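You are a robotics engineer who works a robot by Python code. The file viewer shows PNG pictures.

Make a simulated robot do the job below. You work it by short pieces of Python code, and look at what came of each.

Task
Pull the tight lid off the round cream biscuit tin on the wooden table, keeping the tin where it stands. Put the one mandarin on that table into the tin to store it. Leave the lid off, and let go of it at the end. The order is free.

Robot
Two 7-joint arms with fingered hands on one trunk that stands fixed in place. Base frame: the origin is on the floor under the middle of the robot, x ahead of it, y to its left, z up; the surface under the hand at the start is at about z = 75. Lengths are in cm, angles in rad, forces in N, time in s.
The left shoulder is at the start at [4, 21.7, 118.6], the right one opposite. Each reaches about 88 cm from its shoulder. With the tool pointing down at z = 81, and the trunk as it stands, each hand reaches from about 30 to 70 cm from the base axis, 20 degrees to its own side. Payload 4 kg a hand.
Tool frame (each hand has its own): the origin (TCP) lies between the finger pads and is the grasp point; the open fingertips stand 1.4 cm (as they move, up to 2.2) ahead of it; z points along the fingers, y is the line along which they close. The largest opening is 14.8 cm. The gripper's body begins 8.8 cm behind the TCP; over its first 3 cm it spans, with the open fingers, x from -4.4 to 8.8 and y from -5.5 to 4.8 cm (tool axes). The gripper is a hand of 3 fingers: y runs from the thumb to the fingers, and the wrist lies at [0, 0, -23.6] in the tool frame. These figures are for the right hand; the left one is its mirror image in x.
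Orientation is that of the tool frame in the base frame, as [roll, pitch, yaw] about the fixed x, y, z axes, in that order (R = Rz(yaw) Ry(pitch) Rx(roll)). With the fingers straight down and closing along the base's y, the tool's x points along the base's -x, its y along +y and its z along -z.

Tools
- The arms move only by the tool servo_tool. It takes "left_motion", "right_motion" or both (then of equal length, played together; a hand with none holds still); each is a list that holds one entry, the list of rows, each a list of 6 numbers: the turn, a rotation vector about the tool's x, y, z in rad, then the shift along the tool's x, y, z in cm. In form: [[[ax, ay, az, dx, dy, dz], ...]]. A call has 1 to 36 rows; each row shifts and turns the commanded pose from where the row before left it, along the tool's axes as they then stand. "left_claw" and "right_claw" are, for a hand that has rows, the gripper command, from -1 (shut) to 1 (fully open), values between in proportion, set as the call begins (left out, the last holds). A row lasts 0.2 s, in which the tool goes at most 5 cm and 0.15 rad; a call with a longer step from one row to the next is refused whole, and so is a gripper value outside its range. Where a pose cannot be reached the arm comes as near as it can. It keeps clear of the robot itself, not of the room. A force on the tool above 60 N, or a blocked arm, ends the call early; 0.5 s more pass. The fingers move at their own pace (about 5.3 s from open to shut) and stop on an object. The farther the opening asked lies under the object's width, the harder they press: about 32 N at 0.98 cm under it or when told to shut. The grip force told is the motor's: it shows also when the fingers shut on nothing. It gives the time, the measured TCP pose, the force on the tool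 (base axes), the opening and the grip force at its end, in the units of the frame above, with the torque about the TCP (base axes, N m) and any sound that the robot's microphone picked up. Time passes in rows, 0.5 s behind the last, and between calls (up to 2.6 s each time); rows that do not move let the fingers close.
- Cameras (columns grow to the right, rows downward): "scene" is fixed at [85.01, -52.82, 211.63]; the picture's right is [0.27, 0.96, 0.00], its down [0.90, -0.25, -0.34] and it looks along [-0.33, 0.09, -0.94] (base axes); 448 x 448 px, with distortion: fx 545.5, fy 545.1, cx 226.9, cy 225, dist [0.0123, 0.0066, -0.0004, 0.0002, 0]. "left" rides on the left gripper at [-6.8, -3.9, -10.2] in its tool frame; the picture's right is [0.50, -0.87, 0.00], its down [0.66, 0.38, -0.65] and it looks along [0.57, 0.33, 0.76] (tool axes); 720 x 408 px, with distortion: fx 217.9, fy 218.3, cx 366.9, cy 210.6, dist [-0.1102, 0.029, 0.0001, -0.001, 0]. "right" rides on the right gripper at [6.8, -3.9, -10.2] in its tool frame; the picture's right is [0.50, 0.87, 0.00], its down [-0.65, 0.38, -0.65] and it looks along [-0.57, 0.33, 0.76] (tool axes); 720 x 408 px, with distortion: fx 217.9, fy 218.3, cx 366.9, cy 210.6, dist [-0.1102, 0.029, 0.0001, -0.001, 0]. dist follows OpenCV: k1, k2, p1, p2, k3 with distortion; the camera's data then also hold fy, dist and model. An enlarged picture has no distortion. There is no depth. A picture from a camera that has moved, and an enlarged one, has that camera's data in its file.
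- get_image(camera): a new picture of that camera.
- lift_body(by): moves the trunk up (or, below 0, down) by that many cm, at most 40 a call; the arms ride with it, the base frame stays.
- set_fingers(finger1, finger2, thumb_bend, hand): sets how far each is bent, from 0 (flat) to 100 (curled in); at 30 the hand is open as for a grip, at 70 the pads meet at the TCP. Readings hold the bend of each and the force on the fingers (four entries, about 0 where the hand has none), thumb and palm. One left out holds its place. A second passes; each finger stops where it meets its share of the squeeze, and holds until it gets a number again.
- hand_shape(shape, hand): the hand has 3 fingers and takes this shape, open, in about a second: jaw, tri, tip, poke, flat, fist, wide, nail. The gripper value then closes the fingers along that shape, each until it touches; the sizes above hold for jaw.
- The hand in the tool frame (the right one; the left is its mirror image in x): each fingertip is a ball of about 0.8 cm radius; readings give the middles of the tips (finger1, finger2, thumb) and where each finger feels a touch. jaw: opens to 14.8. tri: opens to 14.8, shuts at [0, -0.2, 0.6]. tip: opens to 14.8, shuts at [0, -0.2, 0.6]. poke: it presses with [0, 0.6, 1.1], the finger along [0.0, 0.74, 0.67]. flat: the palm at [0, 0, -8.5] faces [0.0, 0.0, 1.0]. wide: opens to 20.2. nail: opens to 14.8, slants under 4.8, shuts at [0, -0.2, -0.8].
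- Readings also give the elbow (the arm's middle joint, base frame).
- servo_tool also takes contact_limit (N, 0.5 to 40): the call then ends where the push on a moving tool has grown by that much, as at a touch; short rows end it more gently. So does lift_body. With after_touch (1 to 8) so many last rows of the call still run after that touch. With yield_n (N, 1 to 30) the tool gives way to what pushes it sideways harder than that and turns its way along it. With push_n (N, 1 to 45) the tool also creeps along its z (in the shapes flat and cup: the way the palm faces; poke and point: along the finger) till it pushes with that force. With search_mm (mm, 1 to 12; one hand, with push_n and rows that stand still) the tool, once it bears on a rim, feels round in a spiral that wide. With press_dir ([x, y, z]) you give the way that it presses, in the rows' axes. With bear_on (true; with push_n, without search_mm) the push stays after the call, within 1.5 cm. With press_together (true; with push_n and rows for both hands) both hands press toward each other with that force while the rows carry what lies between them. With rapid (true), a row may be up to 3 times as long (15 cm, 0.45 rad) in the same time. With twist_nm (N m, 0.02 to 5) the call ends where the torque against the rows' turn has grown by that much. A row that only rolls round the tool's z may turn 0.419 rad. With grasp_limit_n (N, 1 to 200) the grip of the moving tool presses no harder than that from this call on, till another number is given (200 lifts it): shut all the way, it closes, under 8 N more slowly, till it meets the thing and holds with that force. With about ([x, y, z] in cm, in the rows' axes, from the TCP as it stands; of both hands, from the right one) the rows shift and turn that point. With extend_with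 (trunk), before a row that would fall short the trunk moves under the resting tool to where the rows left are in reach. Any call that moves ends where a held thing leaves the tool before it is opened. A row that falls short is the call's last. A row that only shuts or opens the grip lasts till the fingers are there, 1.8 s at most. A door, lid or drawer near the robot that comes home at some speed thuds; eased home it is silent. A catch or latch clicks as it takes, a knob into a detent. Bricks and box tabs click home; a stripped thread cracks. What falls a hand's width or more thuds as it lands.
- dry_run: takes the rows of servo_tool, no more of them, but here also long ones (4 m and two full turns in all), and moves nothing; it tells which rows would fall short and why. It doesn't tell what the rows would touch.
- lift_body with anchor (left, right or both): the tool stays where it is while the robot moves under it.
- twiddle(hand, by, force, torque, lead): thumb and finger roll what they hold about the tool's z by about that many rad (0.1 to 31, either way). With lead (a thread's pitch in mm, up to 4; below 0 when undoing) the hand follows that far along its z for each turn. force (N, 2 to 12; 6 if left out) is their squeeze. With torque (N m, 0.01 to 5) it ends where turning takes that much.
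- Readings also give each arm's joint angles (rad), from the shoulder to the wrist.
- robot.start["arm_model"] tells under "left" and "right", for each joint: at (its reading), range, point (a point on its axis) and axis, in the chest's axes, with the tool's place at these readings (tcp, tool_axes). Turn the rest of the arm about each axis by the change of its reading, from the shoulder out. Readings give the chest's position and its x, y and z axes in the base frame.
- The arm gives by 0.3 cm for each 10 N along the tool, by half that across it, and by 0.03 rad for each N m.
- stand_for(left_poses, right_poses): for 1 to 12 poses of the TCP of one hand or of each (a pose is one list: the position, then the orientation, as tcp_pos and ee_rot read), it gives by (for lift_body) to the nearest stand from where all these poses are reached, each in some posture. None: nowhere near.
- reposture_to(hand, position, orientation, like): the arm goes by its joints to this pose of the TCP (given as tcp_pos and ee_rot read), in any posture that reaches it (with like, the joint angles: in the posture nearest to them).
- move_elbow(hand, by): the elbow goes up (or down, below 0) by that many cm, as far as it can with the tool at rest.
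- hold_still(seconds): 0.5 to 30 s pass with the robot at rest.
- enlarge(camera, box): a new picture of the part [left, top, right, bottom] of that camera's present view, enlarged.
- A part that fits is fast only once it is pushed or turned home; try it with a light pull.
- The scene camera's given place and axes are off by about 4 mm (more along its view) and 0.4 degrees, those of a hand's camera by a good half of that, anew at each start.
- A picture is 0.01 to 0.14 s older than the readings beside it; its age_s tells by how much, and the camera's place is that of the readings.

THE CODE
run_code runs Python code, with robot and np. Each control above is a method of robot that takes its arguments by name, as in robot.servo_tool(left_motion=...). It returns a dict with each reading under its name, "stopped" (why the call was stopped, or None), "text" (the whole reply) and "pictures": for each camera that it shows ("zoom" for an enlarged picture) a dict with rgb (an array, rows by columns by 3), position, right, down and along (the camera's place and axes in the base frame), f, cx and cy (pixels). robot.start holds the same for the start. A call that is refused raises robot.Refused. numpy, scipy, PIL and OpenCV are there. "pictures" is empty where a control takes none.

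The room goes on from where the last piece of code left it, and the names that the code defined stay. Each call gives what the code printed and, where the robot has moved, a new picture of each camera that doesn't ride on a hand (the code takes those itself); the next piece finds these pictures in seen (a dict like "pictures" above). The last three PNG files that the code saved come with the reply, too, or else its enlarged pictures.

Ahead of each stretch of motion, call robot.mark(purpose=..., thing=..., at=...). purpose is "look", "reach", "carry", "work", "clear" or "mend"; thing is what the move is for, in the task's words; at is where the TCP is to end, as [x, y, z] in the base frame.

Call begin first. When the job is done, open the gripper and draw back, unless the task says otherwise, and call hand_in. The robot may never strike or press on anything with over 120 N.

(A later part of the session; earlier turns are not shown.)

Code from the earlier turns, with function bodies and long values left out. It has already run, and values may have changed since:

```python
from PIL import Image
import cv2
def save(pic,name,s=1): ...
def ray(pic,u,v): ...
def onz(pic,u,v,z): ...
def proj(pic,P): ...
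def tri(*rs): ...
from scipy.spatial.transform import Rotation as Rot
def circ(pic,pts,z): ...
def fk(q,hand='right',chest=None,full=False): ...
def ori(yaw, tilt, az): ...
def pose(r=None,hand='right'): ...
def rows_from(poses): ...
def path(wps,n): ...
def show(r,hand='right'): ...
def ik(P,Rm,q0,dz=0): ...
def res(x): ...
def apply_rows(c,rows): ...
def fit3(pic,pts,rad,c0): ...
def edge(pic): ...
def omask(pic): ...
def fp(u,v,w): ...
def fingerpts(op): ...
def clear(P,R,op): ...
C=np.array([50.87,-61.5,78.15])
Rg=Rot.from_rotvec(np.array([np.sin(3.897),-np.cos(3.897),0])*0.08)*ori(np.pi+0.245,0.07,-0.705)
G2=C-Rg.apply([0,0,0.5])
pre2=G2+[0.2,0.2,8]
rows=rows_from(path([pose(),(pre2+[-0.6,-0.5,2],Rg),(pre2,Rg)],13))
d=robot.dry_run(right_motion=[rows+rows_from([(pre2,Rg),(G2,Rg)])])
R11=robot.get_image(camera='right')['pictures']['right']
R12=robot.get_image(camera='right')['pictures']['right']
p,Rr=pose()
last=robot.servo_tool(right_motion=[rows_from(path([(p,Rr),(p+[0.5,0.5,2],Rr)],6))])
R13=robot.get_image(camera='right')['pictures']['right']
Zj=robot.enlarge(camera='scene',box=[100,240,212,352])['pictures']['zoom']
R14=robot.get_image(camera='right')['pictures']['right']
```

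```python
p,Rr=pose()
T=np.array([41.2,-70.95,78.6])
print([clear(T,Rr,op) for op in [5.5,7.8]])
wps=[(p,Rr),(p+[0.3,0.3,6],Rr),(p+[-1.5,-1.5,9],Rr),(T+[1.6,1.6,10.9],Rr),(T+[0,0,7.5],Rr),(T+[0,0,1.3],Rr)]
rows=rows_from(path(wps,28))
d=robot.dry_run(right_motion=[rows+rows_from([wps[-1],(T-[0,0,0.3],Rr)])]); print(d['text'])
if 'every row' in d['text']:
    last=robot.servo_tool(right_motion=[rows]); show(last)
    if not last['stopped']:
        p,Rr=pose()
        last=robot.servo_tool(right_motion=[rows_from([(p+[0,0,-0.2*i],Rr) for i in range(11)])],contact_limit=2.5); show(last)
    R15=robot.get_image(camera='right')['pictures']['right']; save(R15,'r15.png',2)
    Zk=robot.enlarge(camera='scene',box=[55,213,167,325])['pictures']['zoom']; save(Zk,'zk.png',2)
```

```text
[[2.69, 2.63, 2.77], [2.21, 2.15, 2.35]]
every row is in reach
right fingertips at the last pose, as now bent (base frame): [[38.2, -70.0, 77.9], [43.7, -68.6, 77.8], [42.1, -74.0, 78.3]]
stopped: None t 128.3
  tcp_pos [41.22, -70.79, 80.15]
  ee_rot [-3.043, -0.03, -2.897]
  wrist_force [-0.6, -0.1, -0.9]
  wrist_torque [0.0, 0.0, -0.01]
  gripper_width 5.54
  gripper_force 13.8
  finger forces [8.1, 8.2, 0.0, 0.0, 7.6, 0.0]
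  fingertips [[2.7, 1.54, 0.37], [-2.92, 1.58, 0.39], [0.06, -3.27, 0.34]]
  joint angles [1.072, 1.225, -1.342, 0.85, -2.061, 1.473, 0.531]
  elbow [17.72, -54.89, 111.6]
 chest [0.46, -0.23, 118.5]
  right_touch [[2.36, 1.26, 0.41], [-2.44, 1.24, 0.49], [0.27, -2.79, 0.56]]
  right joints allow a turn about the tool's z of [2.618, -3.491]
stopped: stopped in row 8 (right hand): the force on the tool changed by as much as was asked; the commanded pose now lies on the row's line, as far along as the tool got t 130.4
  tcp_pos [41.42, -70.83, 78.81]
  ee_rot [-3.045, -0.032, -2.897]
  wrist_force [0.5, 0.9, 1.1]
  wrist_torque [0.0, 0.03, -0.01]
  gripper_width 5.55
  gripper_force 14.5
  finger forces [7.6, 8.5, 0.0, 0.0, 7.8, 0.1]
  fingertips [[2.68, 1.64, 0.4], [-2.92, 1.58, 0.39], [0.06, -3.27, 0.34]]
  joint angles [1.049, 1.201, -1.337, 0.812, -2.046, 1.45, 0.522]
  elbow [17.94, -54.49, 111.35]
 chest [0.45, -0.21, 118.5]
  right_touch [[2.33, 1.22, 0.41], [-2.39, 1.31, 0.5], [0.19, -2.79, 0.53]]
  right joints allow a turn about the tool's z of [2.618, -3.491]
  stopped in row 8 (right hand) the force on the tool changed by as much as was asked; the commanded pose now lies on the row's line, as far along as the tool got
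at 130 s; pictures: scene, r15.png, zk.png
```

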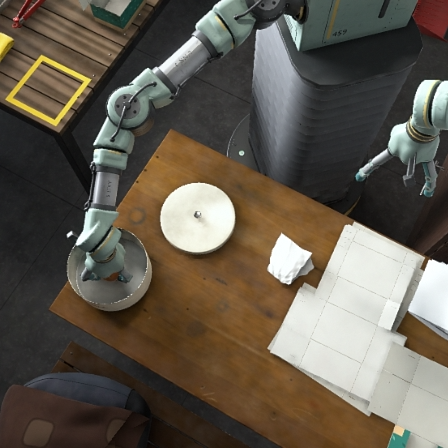

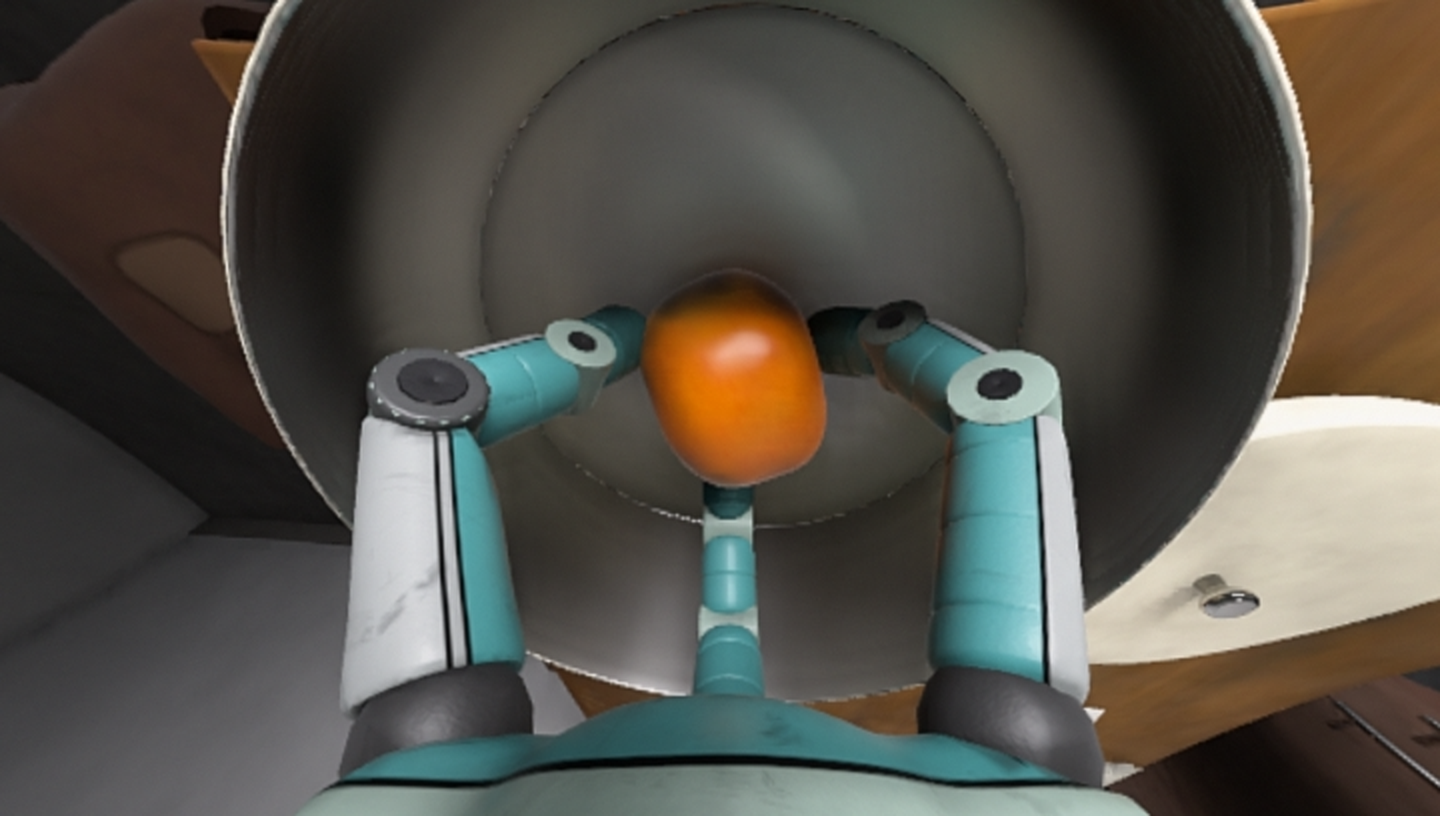

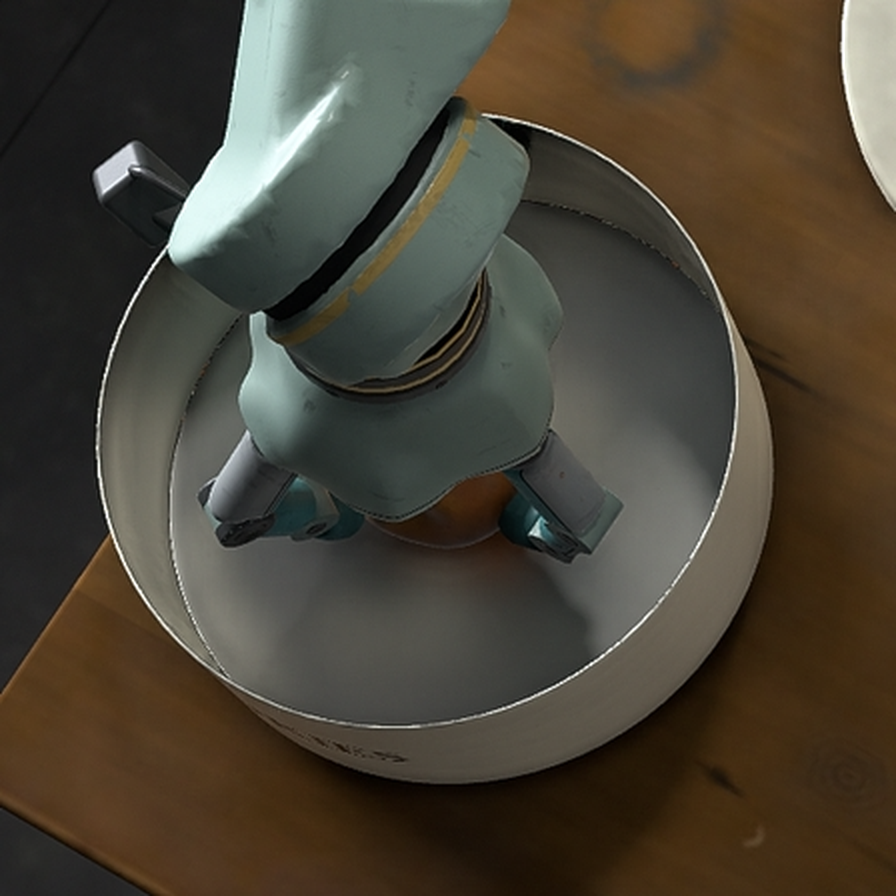

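```python
p,Rr=pose()
E=np.array([33.,-57,102])
a=[[0]*6]*5+rows_from(path([(p,Rr),(p+[-0.2,0.3,10],Rr)],10))
b=rows_from(path([(p+[-0.2,0.3,10],Rr),(E,Rr)],12))
d=robot.dry_run(right_motion=[a+b]); print(d['text'])
if 'every row' in d['text']:
    robot.mark(purpose='clear',thing='mandarin',at=[float(x) for x in E])
    last=robot.servo_tool(right_motion=[a],right_claw=8.8/7.4-1); show(last)
    if not last['stopped']:
        last=robot.servo_tool(right_motion=[b],right_claw=1); show(last)
    Zl=robot.enlarge(camera='scene',box=[55,213,167,325])['pictures']['zoom']; save(Zl,'zl.png',2)
    R16=robot.get_image(camera='right')['pictures']['right']; save(R16,'r16.png',2)
    Zm=robot.enlarge(camera='scene',box=[55,213,167,325])['pictures']['zoom']; save(Zm,'zm.png',2)
```

```text
every row is in reach
right fingertips at the last pose, as now bent (base frame): [[29.9, -56.1, 101.7], [35.4, -54.8, 101.5], [33.7, -60.2, 102.1]]
stopped: None t 134.8
  tcp_pos [41.13, -70.44, 88.98]
  ee_rot [-3.045, -0.032, -2.897]
  wrist_force [0.3, 0.5, -0.4]
  wrist_torque [-0.03, -0.02, 0.0]
  gripper_width 8.63
  gripper_force 0.2
  finger forces [0.1, 0.0, 0.0, 0.0, 0.0, 0.1]
  fingertips [[4.52, 2.59, 0.57], [-4.37, 2.48, 0.54], [0.02, -5.1, 0.59]]
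  joint angles [1.283, 1.323, -1.37, 1.012, -2.22, 1.731, 0.489]
  elbow [15.44, -56.28, 115.91]
 chest [0.43, -0.22, 118.5]
  right joints allow a turn about the tool's z of [2.618, -3.491]
stopped: None t 137.8
  tcp_pos [32.92, -56.91, 102.2]
  ee_rot [-3.045, -0.032, -2.897]
  wrist_force [-0.9, -0.5, 0.3]
  wrist_torque [0.02, 0.0, 0.01]
  gripper_width 14.81
  gripper_force 0.1
  finger forces [0.1, 0.0, 0.0, 0.1, 0.0, 0.0]
  fingertips [[7.08, 4.06, 0.59], [-7.13, 4.05, 0.58], [0.01, -8.19, 0.57]]
  joint angles [1.461, 1.6, -1.218, 1.852, -2.456, 2.318, 0.705]
  elbow [6.08, -58.1, 119.46]
 chest [0.44, -0.37, 118.42]
  right joints allow a turn about the tool's z of [2.269, -3.665]
at 138 s; pictures: scene, zl.png, r16.png, zm.png
```

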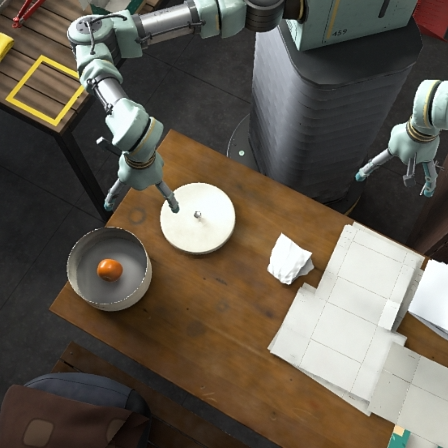

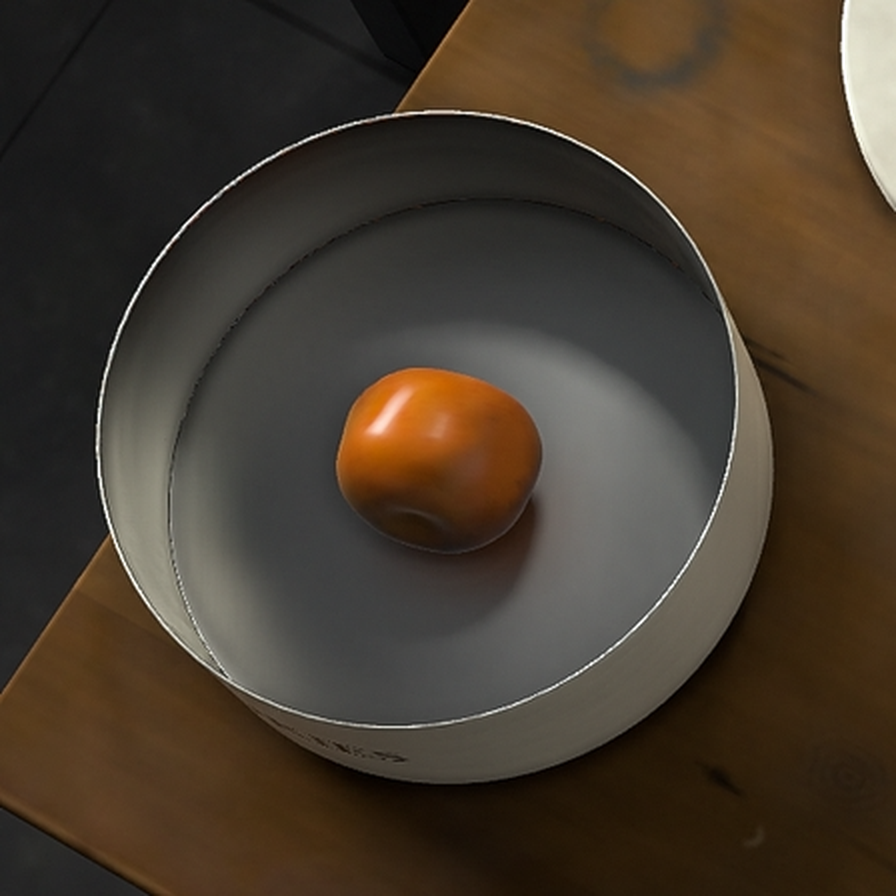

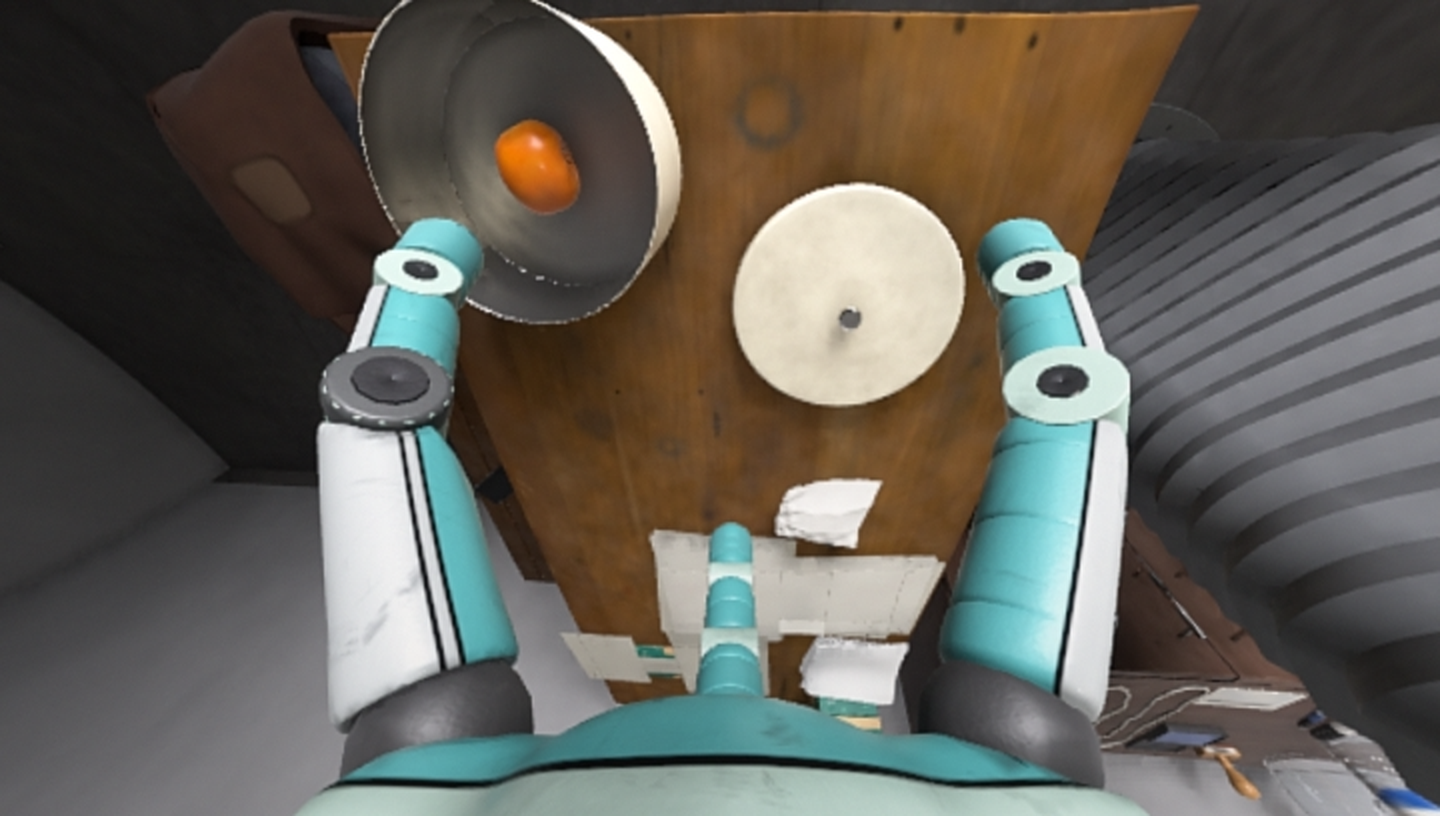

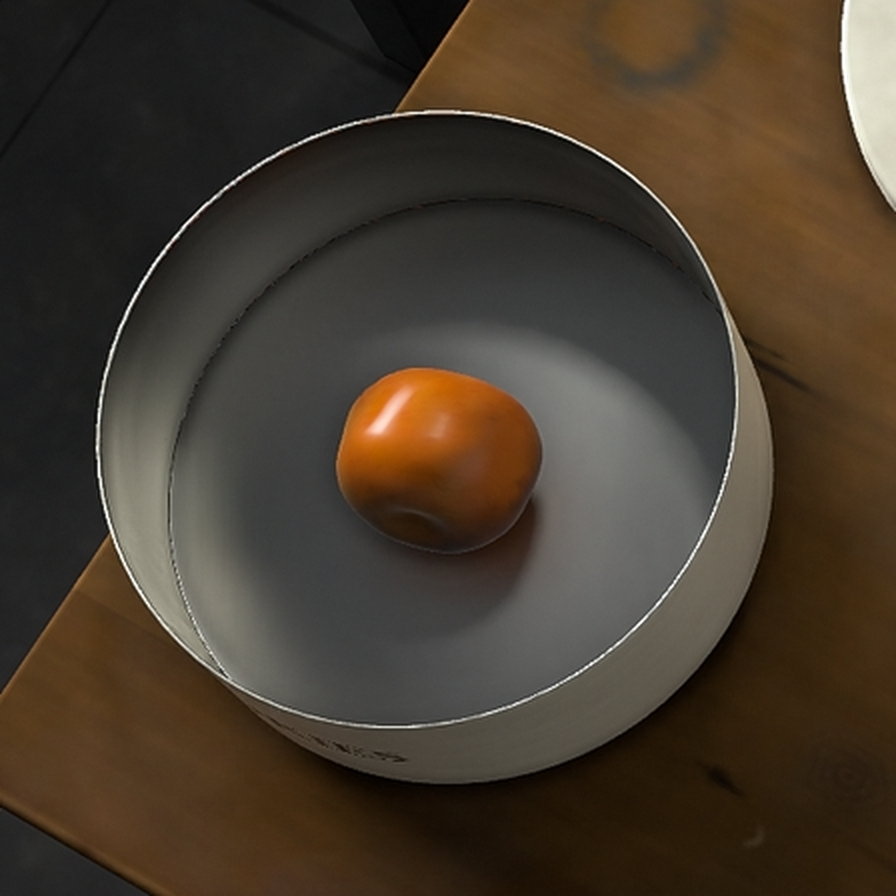

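Request:
hand_in()

```text
Handed in.
```

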